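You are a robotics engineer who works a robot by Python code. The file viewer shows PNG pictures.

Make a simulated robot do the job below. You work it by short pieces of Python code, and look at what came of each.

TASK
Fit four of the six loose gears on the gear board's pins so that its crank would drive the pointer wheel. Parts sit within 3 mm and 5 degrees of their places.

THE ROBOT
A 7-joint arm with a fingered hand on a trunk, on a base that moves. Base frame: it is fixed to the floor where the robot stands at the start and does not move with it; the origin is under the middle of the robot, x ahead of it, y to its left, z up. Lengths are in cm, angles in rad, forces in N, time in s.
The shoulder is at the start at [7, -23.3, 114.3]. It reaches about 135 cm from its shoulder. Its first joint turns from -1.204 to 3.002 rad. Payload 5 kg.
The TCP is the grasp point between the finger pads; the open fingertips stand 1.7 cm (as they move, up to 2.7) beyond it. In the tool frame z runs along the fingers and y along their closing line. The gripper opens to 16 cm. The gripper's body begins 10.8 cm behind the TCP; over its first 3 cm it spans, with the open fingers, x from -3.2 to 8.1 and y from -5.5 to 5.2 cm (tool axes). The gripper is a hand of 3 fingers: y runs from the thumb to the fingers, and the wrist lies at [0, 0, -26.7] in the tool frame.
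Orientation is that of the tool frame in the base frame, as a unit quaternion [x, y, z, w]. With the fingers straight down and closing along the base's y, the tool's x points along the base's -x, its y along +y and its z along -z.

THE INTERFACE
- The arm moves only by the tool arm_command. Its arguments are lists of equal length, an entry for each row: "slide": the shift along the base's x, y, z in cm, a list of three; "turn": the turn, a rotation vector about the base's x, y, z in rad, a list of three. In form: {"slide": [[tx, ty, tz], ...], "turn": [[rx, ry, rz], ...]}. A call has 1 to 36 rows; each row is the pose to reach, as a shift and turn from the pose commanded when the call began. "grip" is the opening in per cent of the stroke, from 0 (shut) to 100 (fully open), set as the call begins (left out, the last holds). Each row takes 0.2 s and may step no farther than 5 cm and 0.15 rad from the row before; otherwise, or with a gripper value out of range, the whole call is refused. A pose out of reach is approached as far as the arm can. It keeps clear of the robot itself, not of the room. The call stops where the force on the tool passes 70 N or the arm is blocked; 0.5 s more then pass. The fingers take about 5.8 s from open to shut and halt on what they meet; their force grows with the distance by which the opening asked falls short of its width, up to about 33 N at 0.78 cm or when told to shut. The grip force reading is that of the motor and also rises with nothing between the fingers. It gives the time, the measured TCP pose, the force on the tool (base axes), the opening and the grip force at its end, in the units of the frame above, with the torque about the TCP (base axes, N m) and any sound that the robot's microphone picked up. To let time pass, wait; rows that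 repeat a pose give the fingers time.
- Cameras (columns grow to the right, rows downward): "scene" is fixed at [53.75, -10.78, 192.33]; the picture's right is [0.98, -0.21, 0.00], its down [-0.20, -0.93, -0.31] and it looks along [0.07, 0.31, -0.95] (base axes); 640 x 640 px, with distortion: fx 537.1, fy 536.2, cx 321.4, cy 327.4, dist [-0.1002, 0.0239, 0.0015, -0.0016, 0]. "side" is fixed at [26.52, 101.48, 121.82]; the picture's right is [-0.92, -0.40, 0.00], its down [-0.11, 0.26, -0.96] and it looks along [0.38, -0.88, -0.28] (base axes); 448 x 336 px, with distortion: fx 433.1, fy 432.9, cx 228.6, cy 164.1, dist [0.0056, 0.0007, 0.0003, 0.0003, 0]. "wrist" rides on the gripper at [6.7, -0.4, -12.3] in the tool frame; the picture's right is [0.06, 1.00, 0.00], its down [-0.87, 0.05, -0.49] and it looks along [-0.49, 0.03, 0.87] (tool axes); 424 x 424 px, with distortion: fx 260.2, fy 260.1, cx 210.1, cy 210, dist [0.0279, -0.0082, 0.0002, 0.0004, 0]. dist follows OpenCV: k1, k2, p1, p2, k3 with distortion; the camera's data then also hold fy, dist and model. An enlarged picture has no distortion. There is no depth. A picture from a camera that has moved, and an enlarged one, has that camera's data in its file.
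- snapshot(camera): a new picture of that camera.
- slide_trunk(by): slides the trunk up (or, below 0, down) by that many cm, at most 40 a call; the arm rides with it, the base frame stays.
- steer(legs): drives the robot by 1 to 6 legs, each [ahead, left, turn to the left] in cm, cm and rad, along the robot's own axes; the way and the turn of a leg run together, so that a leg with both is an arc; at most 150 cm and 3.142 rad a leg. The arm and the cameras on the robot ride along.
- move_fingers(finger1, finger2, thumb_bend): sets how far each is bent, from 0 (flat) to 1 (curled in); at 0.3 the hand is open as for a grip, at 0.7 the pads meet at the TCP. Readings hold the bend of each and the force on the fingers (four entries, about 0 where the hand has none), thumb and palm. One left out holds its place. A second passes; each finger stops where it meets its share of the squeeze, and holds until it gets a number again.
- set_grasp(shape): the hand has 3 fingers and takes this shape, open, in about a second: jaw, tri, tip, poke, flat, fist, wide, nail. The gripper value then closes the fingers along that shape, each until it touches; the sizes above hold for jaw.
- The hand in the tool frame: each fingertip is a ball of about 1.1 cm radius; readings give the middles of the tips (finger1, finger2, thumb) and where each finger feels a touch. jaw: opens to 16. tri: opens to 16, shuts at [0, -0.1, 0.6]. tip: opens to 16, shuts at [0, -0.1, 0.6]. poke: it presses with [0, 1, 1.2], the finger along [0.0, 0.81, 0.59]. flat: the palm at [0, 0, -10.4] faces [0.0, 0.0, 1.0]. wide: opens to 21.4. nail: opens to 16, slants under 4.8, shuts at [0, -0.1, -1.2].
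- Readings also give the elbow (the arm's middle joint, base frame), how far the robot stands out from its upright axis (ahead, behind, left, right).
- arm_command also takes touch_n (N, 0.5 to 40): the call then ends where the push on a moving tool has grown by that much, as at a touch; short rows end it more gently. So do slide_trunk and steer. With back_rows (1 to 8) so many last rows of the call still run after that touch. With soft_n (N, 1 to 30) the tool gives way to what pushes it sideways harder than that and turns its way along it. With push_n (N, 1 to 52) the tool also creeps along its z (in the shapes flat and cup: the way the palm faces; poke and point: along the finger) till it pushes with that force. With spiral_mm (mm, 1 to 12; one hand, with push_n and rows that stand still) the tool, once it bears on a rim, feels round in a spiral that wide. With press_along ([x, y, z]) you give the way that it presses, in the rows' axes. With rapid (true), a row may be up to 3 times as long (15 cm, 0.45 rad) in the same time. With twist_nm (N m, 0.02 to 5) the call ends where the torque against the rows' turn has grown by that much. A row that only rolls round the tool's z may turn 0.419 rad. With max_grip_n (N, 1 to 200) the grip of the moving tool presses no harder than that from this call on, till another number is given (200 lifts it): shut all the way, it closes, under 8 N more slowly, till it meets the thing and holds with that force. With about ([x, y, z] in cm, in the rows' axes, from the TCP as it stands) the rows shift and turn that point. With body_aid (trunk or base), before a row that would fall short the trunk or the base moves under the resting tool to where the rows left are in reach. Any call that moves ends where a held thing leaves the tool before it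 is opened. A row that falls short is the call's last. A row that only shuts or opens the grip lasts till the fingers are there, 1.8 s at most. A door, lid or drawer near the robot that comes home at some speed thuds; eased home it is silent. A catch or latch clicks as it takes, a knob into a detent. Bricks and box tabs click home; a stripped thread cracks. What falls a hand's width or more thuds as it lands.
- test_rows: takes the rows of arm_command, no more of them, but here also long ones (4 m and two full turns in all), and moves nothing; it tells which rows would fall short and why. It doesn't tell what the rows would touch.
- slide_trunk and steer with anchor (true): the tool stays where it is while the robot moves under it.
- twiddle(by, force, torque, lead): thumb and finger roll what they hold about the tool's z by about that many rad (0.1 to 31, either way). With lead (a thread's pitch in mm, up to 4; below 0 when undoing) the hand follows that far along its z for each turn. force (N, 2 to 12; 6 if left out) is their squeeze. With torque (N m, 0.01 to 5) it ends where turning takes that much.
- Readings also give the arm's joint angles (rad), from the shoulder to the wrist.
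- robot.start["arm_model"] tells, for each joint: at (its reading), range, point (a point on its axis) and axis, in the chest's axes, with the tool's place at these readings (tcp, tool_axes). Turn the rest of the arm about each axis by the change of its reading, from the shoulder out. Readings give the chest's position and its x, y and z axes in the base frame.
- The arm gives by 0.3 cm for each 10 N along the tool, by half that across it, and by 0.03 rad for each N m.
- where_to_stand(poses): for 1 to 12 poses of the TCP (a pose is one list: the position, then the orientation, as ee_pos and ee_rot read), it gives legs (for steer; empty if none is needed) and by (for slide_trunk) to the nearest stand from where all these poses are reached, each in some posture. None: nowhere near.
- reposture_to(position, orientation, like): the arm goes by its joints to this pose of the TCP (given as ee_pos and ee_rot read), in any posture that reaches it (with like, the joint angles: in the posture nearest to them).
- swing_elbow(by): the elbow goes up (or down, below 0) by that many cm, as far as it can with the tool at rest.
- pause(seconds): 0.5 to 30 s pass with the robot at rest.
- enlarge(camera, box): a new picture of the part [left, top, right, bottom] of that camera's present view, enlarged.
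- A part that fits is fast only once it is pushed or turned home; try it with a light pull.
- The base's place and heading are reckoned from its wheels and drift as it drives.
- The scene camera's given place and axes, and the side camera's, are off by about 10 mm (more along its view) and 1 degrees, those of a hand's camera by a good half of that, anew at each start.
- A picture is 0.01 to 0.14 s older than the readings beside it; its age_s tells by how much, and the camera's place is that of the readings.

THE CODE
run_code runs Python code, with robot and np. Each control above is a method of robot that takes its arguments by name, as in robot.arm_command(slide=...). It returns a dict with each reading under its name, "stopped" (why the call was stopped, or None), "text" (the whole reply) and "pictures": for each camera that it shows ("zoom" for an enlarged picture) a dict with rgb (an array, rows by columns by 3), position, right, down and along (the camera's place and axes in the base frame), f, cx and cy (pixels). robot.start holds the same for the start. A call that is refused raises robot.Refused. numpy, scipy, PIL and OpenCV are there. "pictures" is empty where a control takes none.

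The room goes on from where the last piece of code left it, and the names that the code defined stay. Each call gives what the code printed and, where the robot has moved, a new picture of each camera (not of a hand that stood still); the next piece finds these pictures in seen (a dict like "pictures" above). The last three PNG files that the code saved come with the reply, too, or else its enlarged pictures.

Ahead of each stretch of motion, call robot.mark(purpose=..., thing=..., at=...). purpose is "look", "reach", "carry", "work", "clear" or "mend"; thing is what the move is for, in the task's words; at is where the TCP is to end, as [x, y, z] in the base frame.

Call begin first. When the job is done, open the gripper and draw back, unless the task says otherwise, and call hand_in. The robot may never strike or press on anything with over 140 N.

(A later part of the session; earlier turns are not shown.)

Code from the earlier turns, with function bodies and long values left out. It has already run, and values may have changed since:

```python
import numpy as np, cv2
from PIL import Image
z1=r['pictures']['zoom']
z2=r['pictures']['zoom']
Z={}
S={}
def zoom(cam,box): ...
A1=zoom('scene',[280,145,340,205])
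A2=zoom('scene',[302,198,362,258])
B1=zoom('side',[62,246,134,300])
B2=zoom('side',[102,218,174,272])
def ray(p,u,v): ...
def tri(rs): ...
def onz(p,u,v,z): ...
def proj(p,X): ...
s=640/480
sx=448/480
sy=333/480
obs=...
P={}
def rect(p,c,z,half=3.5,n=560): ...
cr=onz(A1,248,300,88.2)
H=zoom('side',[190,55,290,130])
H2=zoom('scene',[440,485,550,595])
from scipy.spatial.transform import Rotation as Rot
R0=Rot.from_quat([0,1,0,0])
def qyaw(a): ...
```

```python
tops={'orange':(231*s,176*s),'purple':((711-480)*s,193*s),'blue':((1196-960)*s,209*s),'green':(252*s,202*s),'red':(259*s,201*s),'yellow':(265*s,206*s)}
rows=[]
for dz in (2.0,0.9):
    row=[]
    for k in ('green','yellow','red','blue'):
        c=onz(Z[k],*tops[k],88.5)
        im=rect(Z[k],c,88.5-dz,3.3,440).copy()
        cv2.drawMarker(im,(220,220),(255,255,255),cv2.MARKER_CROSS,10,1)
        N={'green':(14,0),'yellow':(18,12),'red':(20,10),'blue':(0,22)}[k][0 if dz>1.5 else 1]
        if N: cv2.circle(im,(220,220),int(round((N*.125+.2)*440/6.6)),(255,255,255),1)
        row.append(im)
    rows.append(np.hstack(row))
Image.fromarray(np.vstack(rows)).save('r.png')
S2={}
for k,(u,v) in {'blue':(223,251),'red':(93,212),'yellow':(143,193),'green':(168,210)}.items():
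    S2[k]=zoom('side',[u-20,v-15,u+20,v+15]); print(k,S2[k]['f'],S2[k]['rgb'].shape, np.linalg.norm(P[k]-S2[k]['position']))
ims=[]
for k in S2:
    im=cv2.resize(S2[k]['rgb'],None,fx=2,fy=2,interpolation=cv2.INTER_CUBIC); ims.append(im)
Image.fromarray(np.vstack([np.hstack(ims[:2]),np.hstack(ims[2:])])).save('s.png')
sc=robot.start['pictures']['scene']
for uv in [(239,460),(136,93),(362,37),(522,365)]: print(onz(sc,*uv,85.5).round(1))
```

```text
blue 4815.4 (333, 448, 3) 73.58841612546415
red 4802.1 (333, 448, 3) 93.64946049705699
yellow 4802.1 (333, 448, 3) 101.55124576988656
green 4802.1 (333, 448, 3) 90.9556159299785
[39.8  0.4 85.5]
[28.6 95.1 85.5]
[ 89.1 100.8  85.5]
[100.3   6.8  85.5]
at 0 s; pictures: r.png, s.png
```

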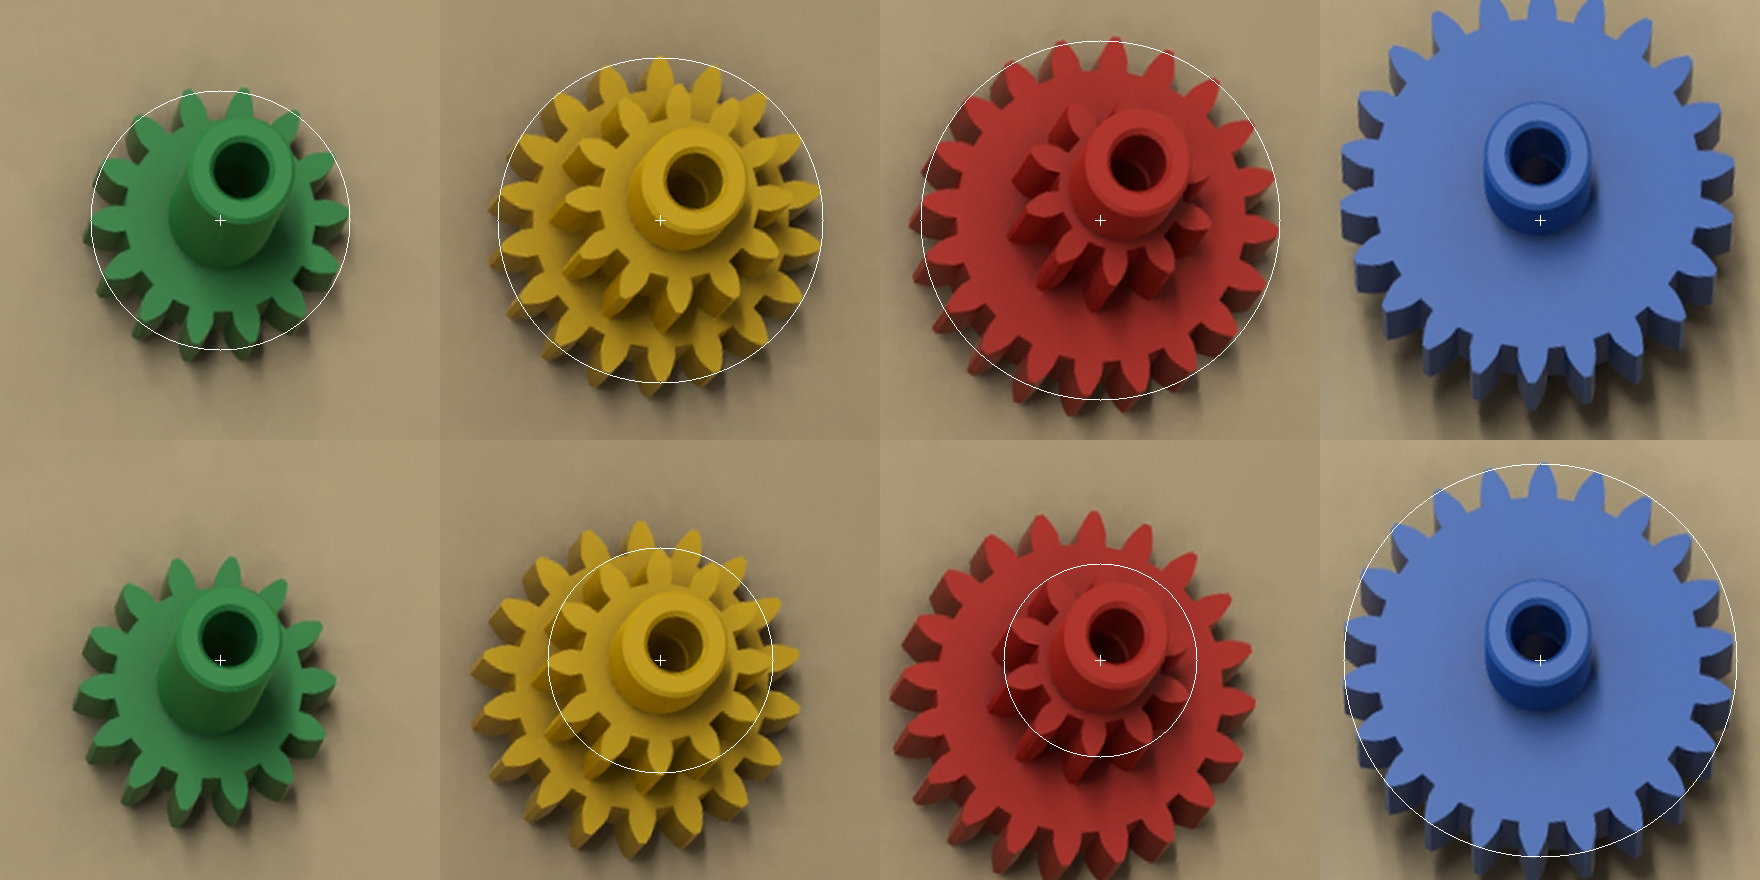

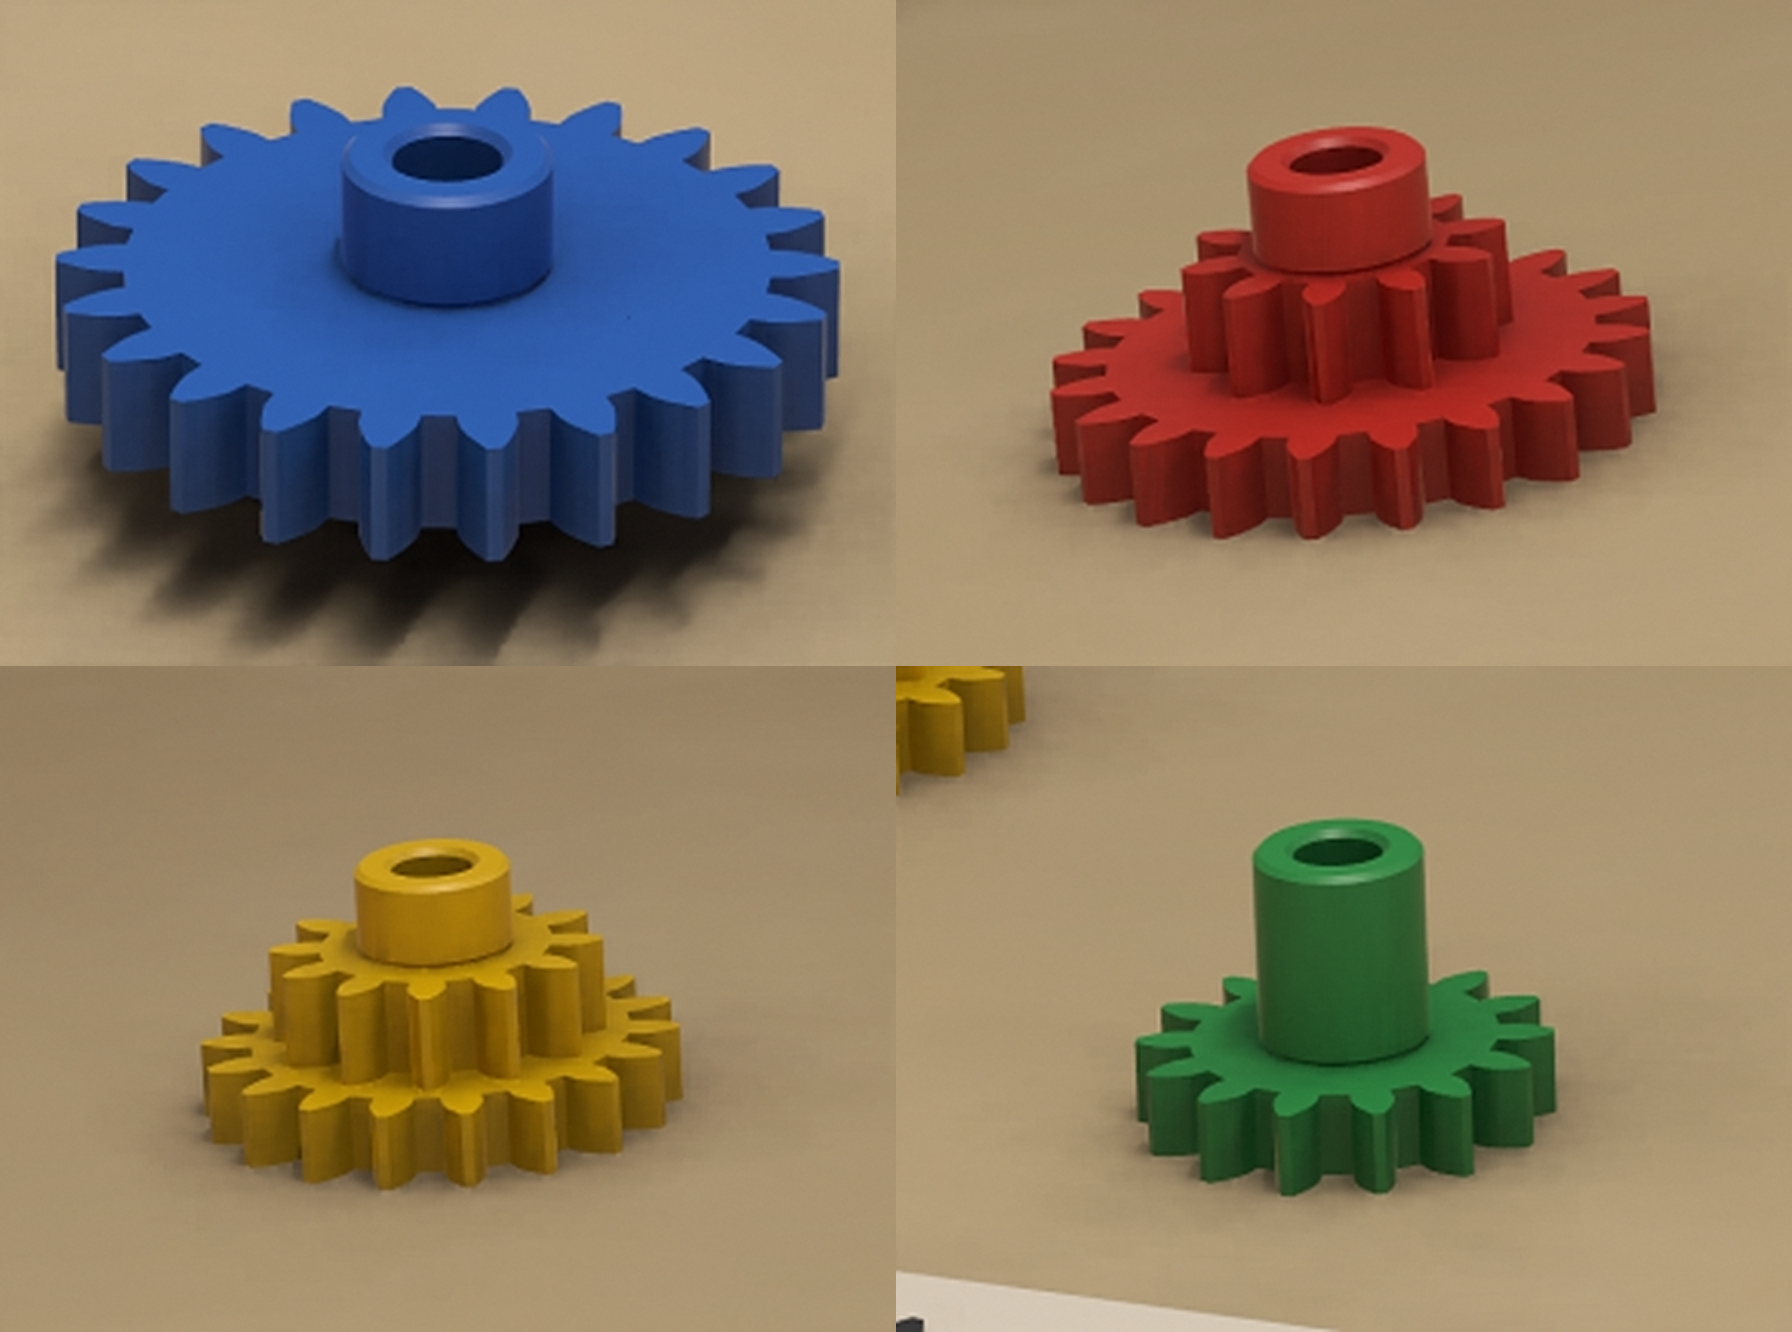

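```python
from scipy.optimize import least_squares
AM=robot.start['arm_model']
def fk(q):
    R=np.eye(3);t=np.zeros(3);pts=[]
    for i in range(7):
        a=np.array(AM['axis'][i]);p=np.array(AM['point'][i])
        pts.append(R@p+t)
        Ri=Rot.from_rotvec(a/np.linalg.norm(a)*(q[i]-AM['at'][i])).as_matrix()
        t=R@(p-Ri@p)+t;R=R@Ri
    return R@np.array(AM['tcp'])+t,R@np.array(AM['tool_axes']).T,pts
lo,hi=np.array(AM['range']).T
def ik(pos,yaw,chest,q0):
    Rt=Rot.from_quat(qyaw(yaw))
    def f(q):
        p,R,_=fk(q)
        return np.r_[p+chest-pos,30*(Rot.from_matrix(R)*Rt.inv()).as_rotvec(),0.05*(q-q0)]
    r=least_squares(f,np.clip(q0,lo+1e-3,hi-1e-3),bounds=(lo,hi))
    return r.x,np.linalg.norm(r.fun[:6])
for by in (25,35,45,55):
  for dz in (0,10):
    ch=np.array([0.57,-0.5+by,114.2+dz]);q=np.array(AM['at']);print('base y',by,'dz',dz)
    for k,yaw in (('green',-70),('p4top',-70),('yellow',-80),('red',-80),('p1top',-80),('blue',0),('blue',90),('p2top',90)):
        q,e=ik(P[k],yaw,ch,q);print('  ',k,yaw,q.round(2),round(e,2),(fk(q)[2][3]+ch).round())
```

```text
base y 25 dz 0
   green -70 [ 1.86  0.3  -1.76  1.79 -1.41  0.26  2.7 ] 0.0 [ 60. -11. 130.]
   p4top -70 [ 1.87  0.04 -1.71  1.65 -1.42  0.29  2.84] 0.0 [ 61.   3. 130.]
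   yellow -80 [ 1.86  0.33 -1.82  1.55 -1.42  0.28  2.6 ] 0.0 [ 59. -13. 129.]
   red -80 [ 1.84  0.09 -1.83  1.29 -1.42  0.33  2.59] 0.0 [ 61.   0. 129.]
   p1top -80 [ 1.85 -0.17 -1.69  1.41 -1.44  0.31  2.98] 0.0 [ 60.  15. 129.]
   blue 0 [ 1.91  0.1  -1.69  2.03 -1.34  0.26  1.94] 0.0 [ 60.  -0. 133.]
   blue 90 [ 2.    0.08 -1.79  2.04 -1.21  0.31  0.4 ] 0.0 [ 58.   1. 137.]
   p2top 90 [ 2.01 -0.12 -1.87  1.57 -1.21  0.44  0.13] 0.0 [ 58.  12. 137.]
base y 25 dz 10
   green -70 [ 1.74  0.29 -1.8   1.78 -1.35  0.12  2.7 ] 0.0 [ 61. -11. 133.]
   p4top -70 [ 1.74  0.03 -1.75  1.65 -1.38  0.15  2.84] 0.0 [ 63.   4. 133.]
   yellow -80 [ 1.74  0.33 -1.85  1.54 -1.35  0.17  2.61] 0.0 [ 61. -13. 133.]
   red -80 [ 1.72  0.09 -1.84  1.29 -1.36  0.22  2.6 ] 0.0 [ 63.   0. 132.]
   p1top -80 [ 1.72 -0.17 -1.74  1.41 -1.4   0.18  2.98] 0.0 [ 61.  15. 132.]
   blue 0 [ 1.78  0.07 -1.79  2.02 -1.29  0.11  1.94] 0.0 [ 62.   1. 136.]
   blue 90 [ 1.89  0.05 -1.9   2.03 -1.15  0.15  0.39] 0.0 [ 61.   3. 141.]
   p2top 90 [ 1.89 -0.14 -1.94  1.57 -1.15  0.32  0.15] 0.0 [ 60.  13. 141.]
base y 35 dz 0
   green -70 [ 1.89  0.47 -1.8   1.88 -1.4   0.25  2.62] 0.0 [ 56. -10. 130.]
   p4top -70 [ 1.88  0.21 -1.73  1.81 -1.4   0.28  2.82] 0.0 [ 60.   4. 131.]
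   yellow -80 [ 1.89  0.48 -1.87  1.62 -1.41  0.28  2.52] 0.0 [ 56. -11. 130.]
   red -80 [ 1.86  0.25 -1.85  1.42 -1.41  0.31  2.56] 0.0 [ 60.   1. 130.]
   p1top -80 [ 1.85  0.02 -1.68  1.62 -1.45  0.27  3.  ] 0.0 [ 61.  14. 129.]
   blue 0 [ 1.89  0.28 -1.68  2.18 -1.37  0.24  1.9 ] 0.0 [ 59.  -0. 131.]
   blue 90 [ 1.94  0.28 -1.74  2.18 -1.3   0.26  0.34] 0.0 [ 58.  -0. 134.]
   p2top 90 [ 1.95  0.07 -1.8   1.74 -1.3   0.34  0.1 ] 0.0 [ 60.  11. 135.]
base y 35 dz 10
   green -70 [ 1.77  0.46 -1.85  1.87 -1.34  0.12  2.62] 0.0 [ 58. -10. 134.]
   p4top -70 [ 1.76  0.2  -1.78  1.81 -1.35  0.14  2.82] 0.0 [ 62.   4. 134.]
   yellow -80 [ 1.76  0.48 -1.89  1.61 -1.33  0.17  2.52] 0.0 [ 58. -11. 133.]
   red -80 [ 1.74  0.25 -1.87  1.42 -1.34  0.21  2.56] 0.0 [ 62.   1. 133.]
   p1top -80 [ 1.72  0.01 -1.73  1.62 -1.4   0.14  3.  ] 0.0 [ 63.  15. 132.]
   blue 0 [ 1.76  0.26 -1.78  2.16 -1.33  0.07  1.89] 0.0 [ 61.   1. 134.]
   blue 90 [ 1.83  0.24 -1.85  2.17 -1.25  0.09  0.33] 0.0 [ 61.   2. 138.]
   p2top 90 [ 1.83  0.06 -1.87  1.73 -1.25  0.22  0.1 ] 0.0 [ 62.  12. 138.]
base y 45 dz 0
   green -70 [ 1.93  0.63 -1.86  1.93 -1.4   0.25  2.51] 0.0 [ 52.  -8. 130.]
   p4top -70 [ 1.91  0.38 -1.77  1.93 -1.39  0.27  2.77] 0.0 [ 58.   4. 132.]
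   yellow -80 [ 1.92  0.62 -1.92  1.65 -1.4   0.28  2.4 ] 0.0 [ 52.  -8. 130.]
   red -80 [ 1.88  0.4  -1.89  1.51 -1.4   0.3   2.49] 0.0 [ 58.   3. 130.]
   p1top -80 [ 1.88  0.19 -1.73  1.79 -1.4   0.28  3.  ] 0.0 [ 60.  15. 131.]
   blue 0 [ 1.93  0.47 -1.74  2.29 -1.35  0.24  1.82] 0.0 [ 55.  -1. 132.]
   blue 90 [ 1.97  0.47 -1.78  2.3  -1.31  0.25  0.25] 0.0 [ 55.  -0. 134.]
   p2top 90 [ 1.95  0.25 -1.81  1.88 -1.31  0.31  0.06] 0.0 [ 59.  12. 134.]
base y 45 dz 10
   green -70 [ 1.8   0.62 -1.9   1.92 -1.33  0.11  2.51] 0.0 [ 54.  -8. 134.]
   p4top -70 [ 1.78  0.37 -1.82  1.93 -1.34  0.13  2.76] 0.0 [ 60.   5. 135.]
   yellow -80 [ 1.79  0.62 -1.94  1.64 -1.32  0.17  2.41] 0.0 [ 54.  -8. 134.]
   red -80 [ 1.76  0.4  -1.9   1.5  -1.33  0.2   2.49] 0.0 [ 59.   3. 134.]
   p1top -80 [ 1.75  0.18 -1.78  1.78 -1.36  0.14  3.  ] 0.0 [ 62.  15. 134.]
   blue 0 [ 1.8   0.45 -1.84  2.28 -1.31  0.05  1.81] 0.0 [ 58.   1. 136.]
   blue 90 [ 1.84  0.44 -1.89  2.28 -1.26  0.06  0.24] 0.0 [ 58.   1. 137.]
   p2top 90 [ 1.83  0.23 -1.88  1.87 -1.25  0.18  0.06] 0.0 [ 61.  12. 138.]
base y 55 dz 0
   green -70 [ 1.97  0.78 -1.91  1.94 -1.41  0.24  2.36] 0.0 [ 47.  -5. 130.]
   p4top -70 [ 1.94  0.55 -1.82  2.01 -1.38  0.27  2.67] 0.0 [ 54.   5. 132.]
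   yellow -80 [ 1.95  0.74 -1.98  1.63 -1.41  0.28  2.26] 0.0 [ 48.  -3. 130.]
   red -80 [ 1.91  0.53 -1.93  1.55 -1.4   0.3   2.38] 0.0 [ 55.   6. 130.]
   p1top -80 [ 1.91  0.36 -1.77  1.91 -1.39  0.28  2.94] 0.0 [ 58.  15. 132.]
   blue 0 [ 1.97  0.68 -1.79  2.37 -1.37  0.24  1.68] 0.0 [ 50.  -1. 132.]
   blue 90 [ 1.99  0.67 -1.82  2.37 -1.35  0.24  0.11] 0.0 [ 50.  -1. 132.]
   p2top 90 [ 1.96  0.42 -1.83  1.98 -1.34  0.29 -0.02] 0.0 [ 56.  12. 134.]
base y 55 dz 10
   green -70 [ 1.83  0.78 -1.95  1.94 -1.32  0.11  2.36] 0.0 [ 48.  -5. 134.]
   p4top -70 [ 1.81  0.55 -1.87  2.   -1.32  0.12  2.66] 0.0 [ 56.   6. 136.]
   yellow -80 [ 1.82  0.74 -1.99  1.63 -1.31  0.18  2.27] 0.0 [ 50.  -4. 134.]
   red -80 [ 1.79  0.54 -1.94  1.54 -1.31  0.2   2.39] 0.0 [ 56.   6. 134.]
   p1top -80 [ 1.78  0.35 -1.82  1.91 -1.33  0.13  2.94] 0.0 [ 60.  16. 135.]
   blue 0 [ 1.82  0.66 -1.89  2.35 -1.31  0.04  1.66] 0.0 [ 52.   0. 135.]
   blue 90 [ 1.85  0.65 -1.92  2.35 -1.29  0.04  0.09] 0.0 [ 52.   1. 136.]
   p2top 90 [ 1.83  0.41 -1.89  1.98 -1.28  0.14 -0.02] 0.0 [ 58.  13. 137.]
at 0 s; pictures: none, as the robot has not moved
```

```python
from scipy import ndimage as ndi
GN={'green':(14,0),'yellow':(18,12),'red':(20,10),'blue':(0,22),'purple':(16,0),'orange':(20,14)}
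DIM=dict(h1=0.85,h2b=1.0,h2=1.95,h3=2.8,rh=0.8,add=0.2,wp=0.16,wt=0.05)
def outline(N,D=DIM):
    rp=N*.125
    prof=[(rp-.31,.21),(rp-.2,.205),(rp-.1,.19),(rp,D['wp']),(rp+.1,(D['wp']+D['wt'])/2+.008),(rp+D['add'],D['wt'])]
    pts=[]
    for i in range(N):
        a=2*np.pi*i/N
        seq=[(r,-w) for r,w in prof]+[(rp+D['add'],0)]+[(r,w) for r,w in prof[::-1]]
        pts+=[(r*np.cos(a+w/r),r*np.sin(a+w/r)) for r,w in seq]
        pts.append(((rp-.31)*np.cos(a+np.pi/N),(rp-.31)*np.sin(a+np.pi/N)))
    return np.array(pts)
def circ(r,n=48):
    a=np.arange(n)*2*np.pi/n;return np.stack([r*np.cos(a),r*np.sin(a)],1)
def wz(o,z): return np.c_[o,np.full(len(o),z)]
def solids(k,D=DIM):
    n1,n2=GN[k];L=[]
    if n1:o=outline(n1,D);L.append((wz(o,0),wz(o,D['h1'])))
    if n2:o=outline(n2,D);L.append((wz(o,D['h1'] if n1 else D['h2b']),wz(o,D['h2'])))
    zs=np.linspace(0,D['h3']-.08,9)
    for a,b in zip(zs[:-1],zs[1:]): L.append((wz(circ(D['rh']),a),wz(circ(D['rh']),b)))
    L.append((wz(circ(D['rh']),D['h3']-.08),wz(circ(D['rh']-.08),D['h3'])))
    return L
def pose_R(g): return (Rot.from_rotvec([g[4],g[5],0])*Rot.from_rotvec([0,0,g[3]])).as_matrix()
def sil(p,k,g,D=DIM):
    h,w=p['rgb'].shape[:2];M=np.zeros((h*2,w*2),np.uint8);R=pose_R(g)
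    for a,b in solids(k,D):
        A=np.round((proj(p,a@R.T+g[:3])*2+.5)*16).astype(np.int32);B=np.round((proj(p,b@R.T+g[:3])*2+.5)*16).astype(np.int32)
        cv2.fillPoly(M,[A],1,shift=4);cv2.fillPoly(M,[B],1,shift=4)
        for i in range(len(A)): cv2.fillConvexPoly(M,np.array([A[i-1],A[i],B[i],B[i-1]]),1,shift=4)
    return M
def cmask(im,k):
    f=cv2.GaussianBlur(im.astype(np.float32),(0,0),0.8)+4;r,g,b=f[...,0],f[...,1],f[...,2]
    if k=='green': m=(g>1.22*r)&(g>1.15*b)
    if k=='red': m=(r>1.75*g)&(r>1.75*b)
    if k=='blue': m=(b>1.2*r)&(b>1.1*g)&(b-r>12)
    if k=='yellow': m=(g>1.95*b)&(r>2.1*b)&(r<1.6*g)
    if k=='purple': m=(b>1.08*g)&(r>1.08*g)
    if k=='orange': m=(r>1.5*g)&(r>2.2*b)
    m=cv2.morphologyEx(m.astype(np.uint8),cv2.MORPH_OPEN,np.ones((2,2),np.uint8),anchor=(0,0)) if False else m
    lab,n=ndi.label(m)
    if n==0: return m
    sz=ndi.sum(m,lab,range(1,n+1));m=np.isin(lab,1+np.where(sz>0.03*sz.max())[0])
    return ndi.binary_fill_holes(m)
def sdf(m): 
    d=np.where(m,-(ndi.distance_transform_edt(m)-.5),ndi.distance_transform_edt(~m)-.5)
    return cv2.GaussianBlur(d.astype(np.float32),(0,0),0.8)
def allpts(k,D=DIM): return np.vstack([np.vstack([a,b,(a+b)/2]) for a,b in solids(k,D)])
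def samp(F,uv): return ndi.map_coordinates(F,[uv[:,1],uv[:,0]],order=1,mode='nearest',output=float)
def bsel(p,k,g,D=DIM,occ=None):
    M=sil(p,k,g,D);d=ndi.distance_transform_edt(M)
    uv=proj(p,allpts(k,D)@pose_R(g).T+g[:3]);h,w=p['rgb'].shape[:2]
    ok=(samp(d,uv*2+.5)<1.8)&(uv[:,0]>2)&(uv[:,1]>2)&(uv[:,0]<w-3)&(uv[:,1]<h-3)
    if occ is not None: ok&=samp(occ.astype(float),uv)<.01
    return np.where(ok)[0]
def fitgear(ps,k,g0,free=(0,1,3),it=4,occs=None,D=DIM,prior=None):
    g=np.array(g0,float);Fs=[sdf(cmask(p['rgb'],k)) for p in ps];free=list(free);AP=allpts(k,D)
    for _ in range(it):
        sel=[bsel(p,k,g,D,None if occs is None else occs[i]) for i,p in enumerate(ps)]
        def f(x):
            h=g.copy();h[free]=x;W=AP@pose_R(h).T+h[:3]
            return np.concatenate([samp(F,proj(p,W[s_])) for F,p,s_ in zip(Fs,ps,sel)])
        r=least_squares(f,g[free],loss='soft_l1' if _<2 else 'cauchy',f_scale=1.0,x_scale=[.1 if i<3 else .05 for i in free]);g[free]=r.x
    return g,float(np.mean(np.minimum(np.abs(r.fun),5))),len(r.fun)
def overlay(p,k,g,sc=1,D=DIM,im=None):
    if im is None: im=cv2.resize(p['rgb'],None,fx=sc,fy=sc,interpolation=cv2.INTER_CUBIC).copy()
    M=sil(p,k,g,D);cs,_=cv2.findContours(M,cv2.RETR_LIST,cv2.CHAIN_APPROX_NONE)
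    for c in cs: cv2.polylines(im,[np.round(((c+.5)*sc/2-.5)*16).astype(np.int32)],True,(255,255,255),1,cv2.LINE_AA,shift=4)
    L=solids(k,D);R=pose_R(g)
    for a,b in [L[(GN[k][0]>0)+(GN[k][1]>0)-1],(0,wz(circ(.5),D['h3']))]:
        cv2.polylines(im,[np.round(((proj(p,b@R.T+g[:3])+.5)*sc-.5)*16).astype(np.int32)],True,(0,255,255),1,cv2.LINE_AA,shift=4)
    return im
G={};ims=[]
for k,ph in (('green',2),('yellow',90),('red',85),('blue',89)):
    c=onz(Z[k],*tops[k],88.5)
    G[k],e,n=fitgear([Z[k]],k,[c[0],c[1],85.7,np.radians(ph),0,0]);print(k,G[k][:3].round(2),np.degrees(G[k][3]).round(1),e,n)
    ims.append(overlay(Z[k],k,G[k])[80:560,80:560])
ims2=[]
for k in G:
    g=G[k].copy();o,d=ray(*obs[k][1]);X=o+d*((P[k]-o)@d);g[:3]=X-[0,0,2.8]
    g,e,n=fitgear([S2[k]],k,g,free=(0,1,2,3));print(k,g[:3].round(2),np.degrees(g[3]).round(1),e,n)
    ims2.append(cv2.resize(overlay(S2[k],k,g),(480,357)))
Image.fromarray(np.vstack([np.hstack(ims),np.hstack(ims2)])).save('o.png')
```

```text
green [70.75 29.42 85.7 ] 1.9 1.7214563597207129 190
yellow [81.41 22.89 85.7 ] 90.3 1.37230888340827 241
red [84.51 36.04 85.7 ] 85.3 1.4490131235434163 239
blue [52.84 41.39 85.7 ] 88.3 1.3760094230557467 256
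green [72.77 27.56 84.73] 1.2 0.5662678945739933 202
yellow [83.55 21.21 84.83] 89.8 0.8892109284589976 196
red [86.88 34.61 84.9 ] 84.5 0.8762773307743524 212
blue [53.85 40.91 85.33] 88.0 0.7924865305921059 199
at 0 s; pictures: o.png
```

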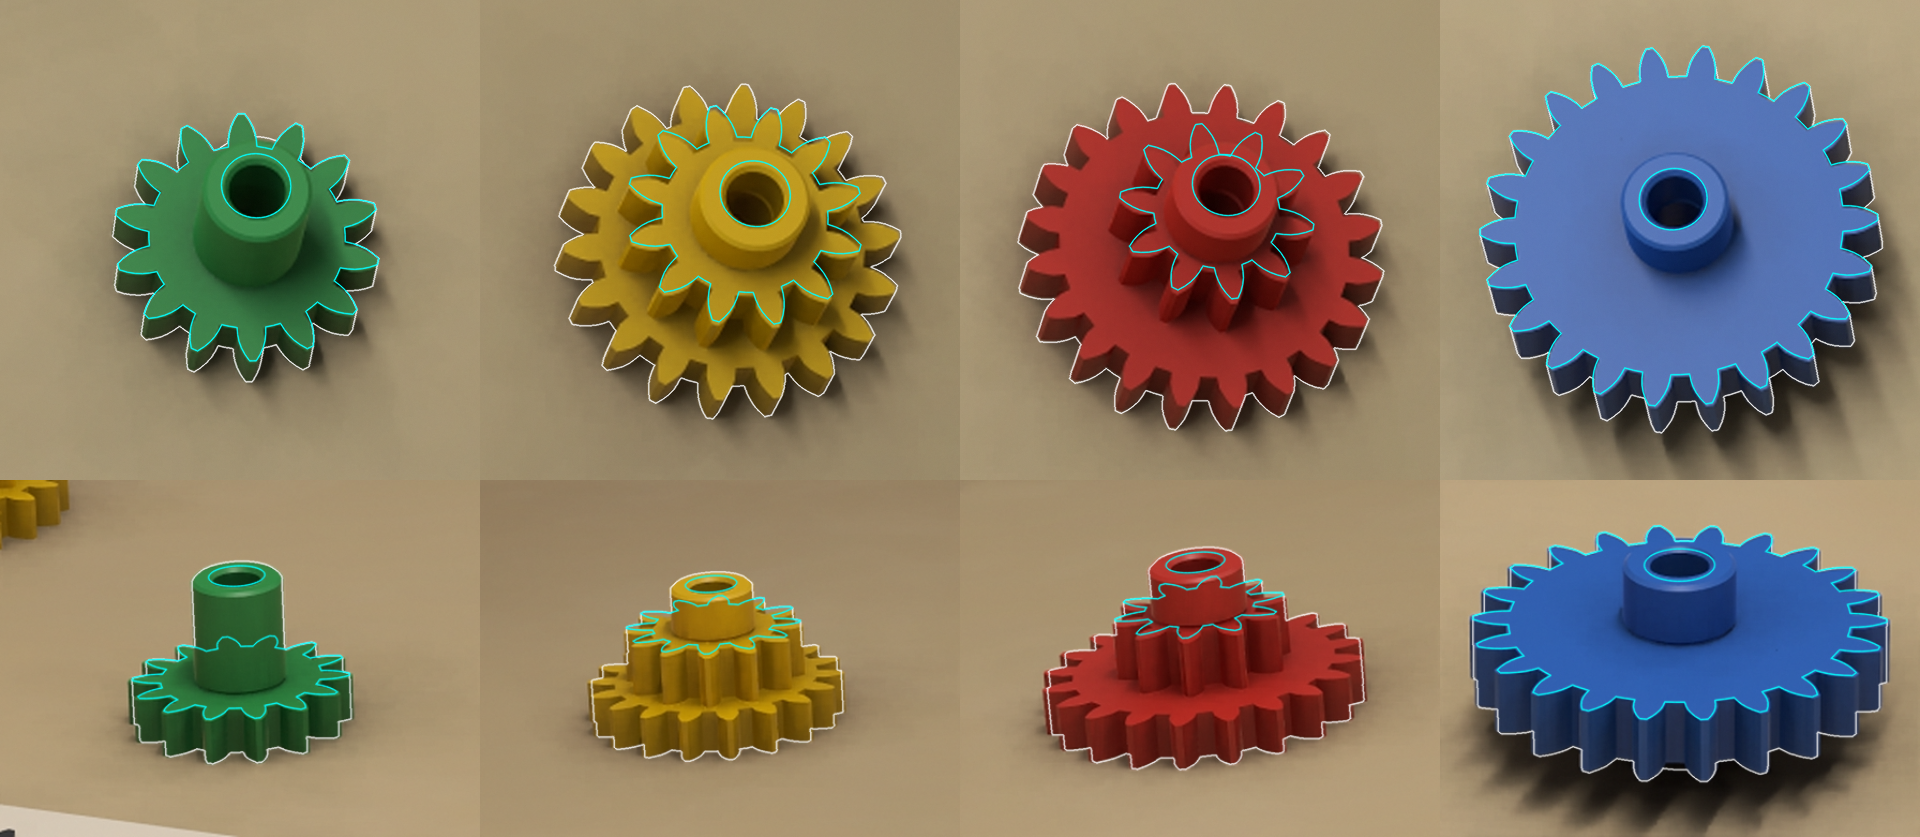

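```python
DIM.update(h1=.8,h2b=.97,h2=1.9,h3=2.72,add=.188)
LOG=[]
def show(r):
    LOG.append(r)
    print({k:r.get(k) for k in ('stopped','time_s','ee_pos','ee_rot','ft_force','torque','gripper_width','gripper_force','finger forces','fingertips','joint angles')})
    ex={k:v for k,v in r.items() if k not in robot.start}
    if ex: print(ex)
robot.mark(purpose='reach',thing='green gear',at=[70.7,29.3,94.5])
r=robot.steer(legs=[[0,35,0]]);show(r);print(r['text'])
```

```text
{'stopped': None, 'time_s': 2.6, 'ee_pos': [80.19, 8.42, 97.4], 'ee_rot': [0.001, 1.0, 0.001, -0.001], 'ft_force': [-0.2, 0.3, 0.1], 'torque': [0.0, 0.01, 0.01], 'gripper_width': 16.02, 'gripper_force': 0.1, 'finger forces': [0.1, 0.0, 0.0, 0.0, 0.1, 0.0], 'fingertips': [[1.57, 8.95, 0.67], [-1.54, 8.98, 0.62], [-0.01, -9.13, 0.5]], 'joint angles': [2.091, 0.66, -1.974, 1.672, -1.463, 0.391, 0.951]}
time_s: 2.6
ee_pos: [80.19, 8.42, 97.4]
ee_rot: [0.001, 1.0, 0.001, -0.001]
ft_force: [-0.2, 0.3, 0.1]
torque: [0.0, 0.01, 0.01]
gripper_width: 16.02
gripper_force: 0.1
shape: jaw
bend: [0.3, 0.3, 0.3]
finger forces: [0.1, 0.0, 0.0, 0.0, 0.1, 0.0]
fingertips: [[1.57, 8.95, 0.67], [-1.54, 8.98, 0.62], [-0.01, -9.13, 0.5]]
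joint angles: [2.091, 0.66, -1.974, 1.672, -1.463, 0.391, 0.951]
elbow: [47.75, -20.04, 135.95]
trunk travel left (down, up): [-53.3, 40.7]
robot x, y, heading: [0.11, 34.88, -0.001]
stands out: [86.6, 28.0, 28.0, 65.2]
chest position: [0.54, 34.55, 114.14]
chest axes: [[1.0, -0.0026, -0.0047], [0.0026, 1.0, 0.0035], [0.0047, -0.0035, 1.0]]
at 3 s; pictures: scene, wrist, side
```

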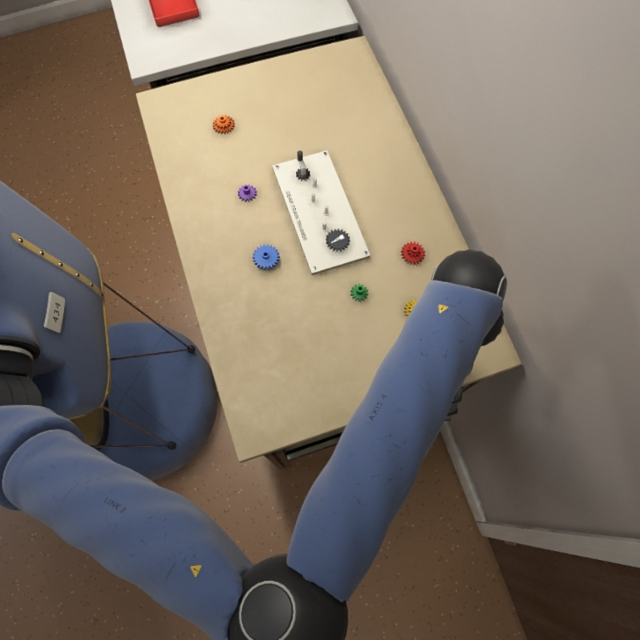

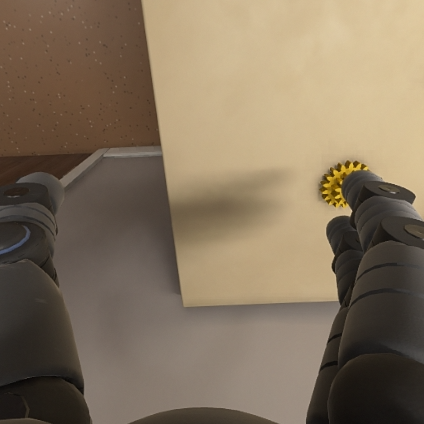

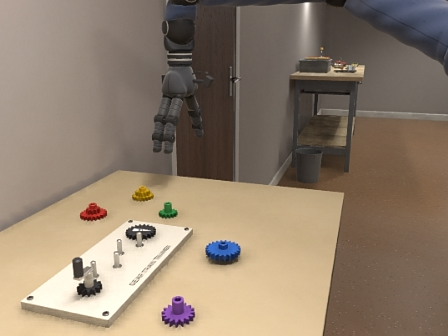

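```python
def wzoom(cam,full,X,half):
    u,v=proj(full,X)[0];h,w=full['rgb'].shape[:2];hy=half*h/w
    u=min(max(u,half),w-half);v=min(max(v,hy),h-hy)
    return zoom(cam,[int(round(u-half)),int(round(v-hy)),int(round(u+half)),int(round(v+hy))])
V=[]  # stored views
SIDE=robot.start['pictures']['side'];SCENE=robot.start['pictures']['scene']
V.append(dict(r=r,full=seen['wrist'],yellow=wzoom('wrist',seen['wrist'],G['yellow'][:3]+[0,0,1],40),side=zoom('side',[140,105,212,159])))
PIN={'p1':onz(A1,374,375,89.7),'p2':onz(A1,353.5,536,89.7),'p3':onz(A2,261,100,89.7),'p4':onz(A2,241,269.5,89.7),'ptr':onz(A2,382,436,88.3),'crank':onz(A1,248,300,88.1)}
names=['crank','p1','p2','p3','p4','ptr']
for a,b in zip(names,names[1:]):
    d=PIN[b]-PIN[a];print(a,b,PIN[a].round(2),np.hypot(*d[:2]).round(3),np.degrees(np.arctan2(d[1],d[0])).round(1))
def az(a,b): d=PIN[b]-PIN[a];return np.degrees(np.arctan2(d[1],d[0]))
def mesh(a,Na,pa,b,Nb):
    al=az(a,b);return (al+180-(180-Na*(al-pa))/Nb)%(360/Nb)
pg=mesh('ptr',20,2.2,'p4',14);py=mesh('p4',14,pg,'p3',18);pr=mesh('crank',12,4.5,'p1',20)
print('green',pg,'yellow',py,'red',pr)
for i in range(3): print('blue from yellow',py+20*i,mesh('p3',12,py+20*i,'p2',22))
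for i in range(2): print('blue from red',pr+18*i,mesh('p1',10,pr+18*i,'p2',22))
def cur(): r=LOG[-1];return np.array(r['ee_pos']),Rot.from_quat(r['ee_rot'])
def path(pts,yaw=None,Rt=None,step=3.0,rstep=0.11,nmin=2,turn_span=(0,1)):
    p0,Rc=cur()
    if Rt is None: Rt=Rc if yaw is None else Rot.from_quat(qyaw(yaw))
    rv=(Rt*Rc.inv()).as_rotvec()
    W=np.vstack([p0]+[np.array(p,float) for p in pts])
    for _ in range(3):  # round the corners
        if len(W)>2:
            N_=[W[0]]
            for i in range(1,len(W)-1):
                for j in (i-1,i+1):
                    d=W[j]-W[i];L=np.linalg.norm(d);N_.append(W[i]+d*min(.25,2.0/max(L,1e-6)))
            W=np.array(N_+[W[-1]])
    s_=np.r_[0,np.cumsum(np.linalg.norm(np.diff(W,axis=0),axis=1))]+np.arange(len(W))*1e-9
    n=int(min(36,max(nmin,np.ceil(1.3*s_[-1]/step),np.ceil(1.3*np.linalg.norm(rv)/rstep/(turn_span[1]-turn_span[0])))))
    t=np.arange(1,n+1)/n;u=.4*t+.6*(3*t*t-2*t**3)
    sl=np.stack([np.interp(u*s_[-1],s_,W[:,i]) for i in range(3)],1)-p0
    ut=np.clip((u-turn_span[0])/(turn_span[1]-turn_span[0]),0,1)
    return dict(slide=sl.round(4).tolist(),turn=np.outer(ut,rv).round(5).tolist())
rows=path([[70.6,29.2,95.0]],yaw=-52,nmin=18)
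print(robot.test_rows(**rows)['text'])
r=robot.arm_command(**rows,grip=18);show(r)
```

```text
crank p1 [64.87 60.05 88.1 ] 4.068 -59.1
p1 p2 [66.96 56.56 89.7 ] 3.976 -108.3
p2 p3 [65.71 52.79 89.7 ] 4.238 -58.7
p3 p4 [67.91 49.16 89.7 ] 3.974 -108.3
p4 ptr [66.66 45.39 89.7 ] 4.221 -58.8
green 21.12138694854952 yellow 0.9719997231874231 red 1.7215689006298334
blue from yellow 0.9719997231874231 15.106161174026848
blue from yellow 20.971999723187423 4.197070264935913
blue from yellow 40.97199972318742 9.651615719481399
blue from red 1.7215689006298334 13.495134438262113
blue from red 19.721568900629833 5.313316256443912
every row is in reach
fingertips at the last pose, as now bent (base frame): [[76.7, 35.9, 94.6], [78.6, 33.5, 94.6], [63.3, 23.5, 94.7]]
{'stopped': None, 'time_s': 7.4, 'ee_pos': [70.56, 29.23, 95.22], 'ee_rot': [0.439, 0.898, -0.001, -0.001], 'ft_force': [-0.1, 0.4, -0.4], 'torque': [-0.03, 0.01, 0.0], 'gripper_width': 2.82, 'gripper_force': 0.1, 'finger forces': [0.0, 0.0, 0.1, 0.0, 0.0, 0.1], 'fingertips': [[1.53, 2.53, 0.59], [-1.45, 2.46, 0.61], [0.05, -2.6, 0.51]], 'joint angles': [2.173, 0.41, -2.03, 1.909, -1.204, 0.449, 2.36]}
{"joints allow a turn about the tool's z of": [0.698, -5.411]}
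at 7 s; pictures: scene, wrist, side, 036_zoom.png, 037_zoom.png
```

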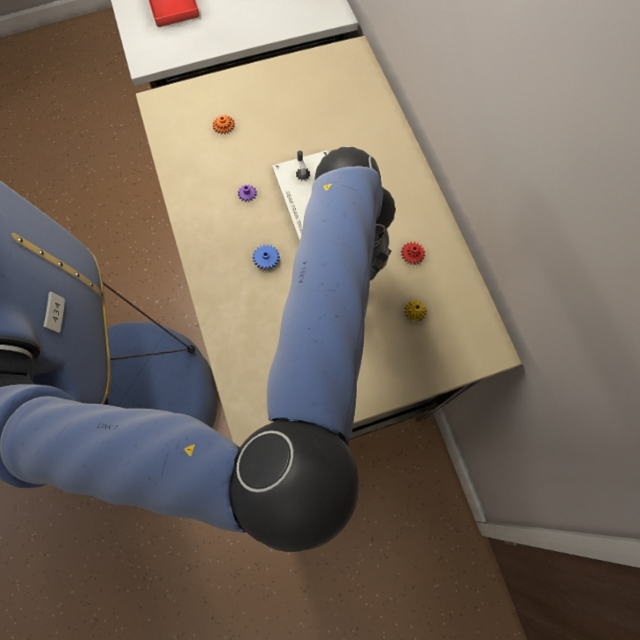

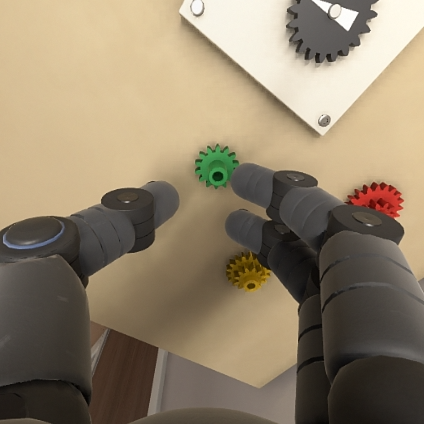

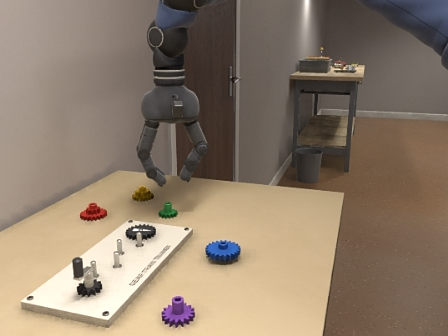

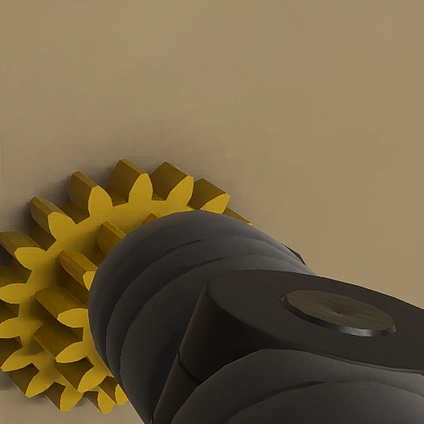

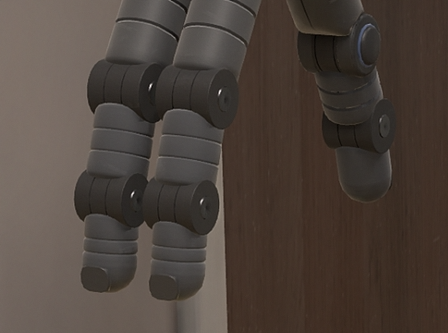

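```python
W=seen['wrist']
v=dict(r=r,full=W,green=zoom('wrist',[182,131,252,201]),yellow=zoom('wrist',[213,237,283,307]),red=zoom('wrist',[340,165,410,235]),tips=zoom('wrist',[135,135,285,285]),ptr=zoom('wrist',[260,0,400,140]),side=zoom('side',[126,158,210,221]))
V.append(v)
up=lambda p,f=2:cv2.resize(p['rgb'],None,fx=f,fy=f,interpolation=cv2.INTER_CUBIC)
def tipsW(r): return np.array(r['ee_pos'])+Rot.from_quat(r['ee_rot']).apply(np.array(r['fingertips']))
def drawtips(im,p,T,f=2):
    for X in T:
        uv=(proj(p,X)[0]+.5)*f-.5;d=(X-p['position'])@p['along']
        cv2.circle(im,tuple(np.round(uv).astype(int).tolist()),int(1.1*p['f']/d*f),(255,255,0),1,cv2.LINE_AA)
    return im
Image.fromarray(np.hstack([drawtips(up(v['tips']),v['tips'],tipsW(r)),up(v['ptr'])])).save('w.png')
Image.fromarray(drawtips(up(v['side'],3),v['side'],tipsW(r),3)).save('s.png')
for vv in (dict(r=robot.start,full=robot.start['pictures']['wrist']),*V):
    R=Rot.from_quat(vv['r']['ee_rot']);p=vv['full'];print(R.inv().apply(p['position']-vv['r']['ee_pos']).round(3),R.inv().apply([p['right'],p['down'],p['along']]).round(4).tolist())
print([v[k]['position'] for k in ('full','green','tips')])
```

```text
[  6.975  -0.31  -12.456] [[0.0614, 0.9981, -0.0015], [-0.8689, 0.0526, -0.4921], [-0.491, 0.0315, 0.8705]]
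[  6.664  -0.409 -12.328] [[0.0596, 0.9982, 0.0004], [-0.8689, 0.0521, -0.4923], [-0.4915, 0.029, 0.8705]]
[  6.646  -0.482 -12.333] [[0.0639, 0.998, -0.0011], [-0.8687, 0.0551, -0.4923], [-0.4912, 0.0323, 0.8704]]
[array([ 66.13,  34.19, 107.56]), array([ 66.13,  34.19, 107.56]), array([ 66.13,  34.19, 107.56])]
at 7 s; pictures: w.png, s.png
```

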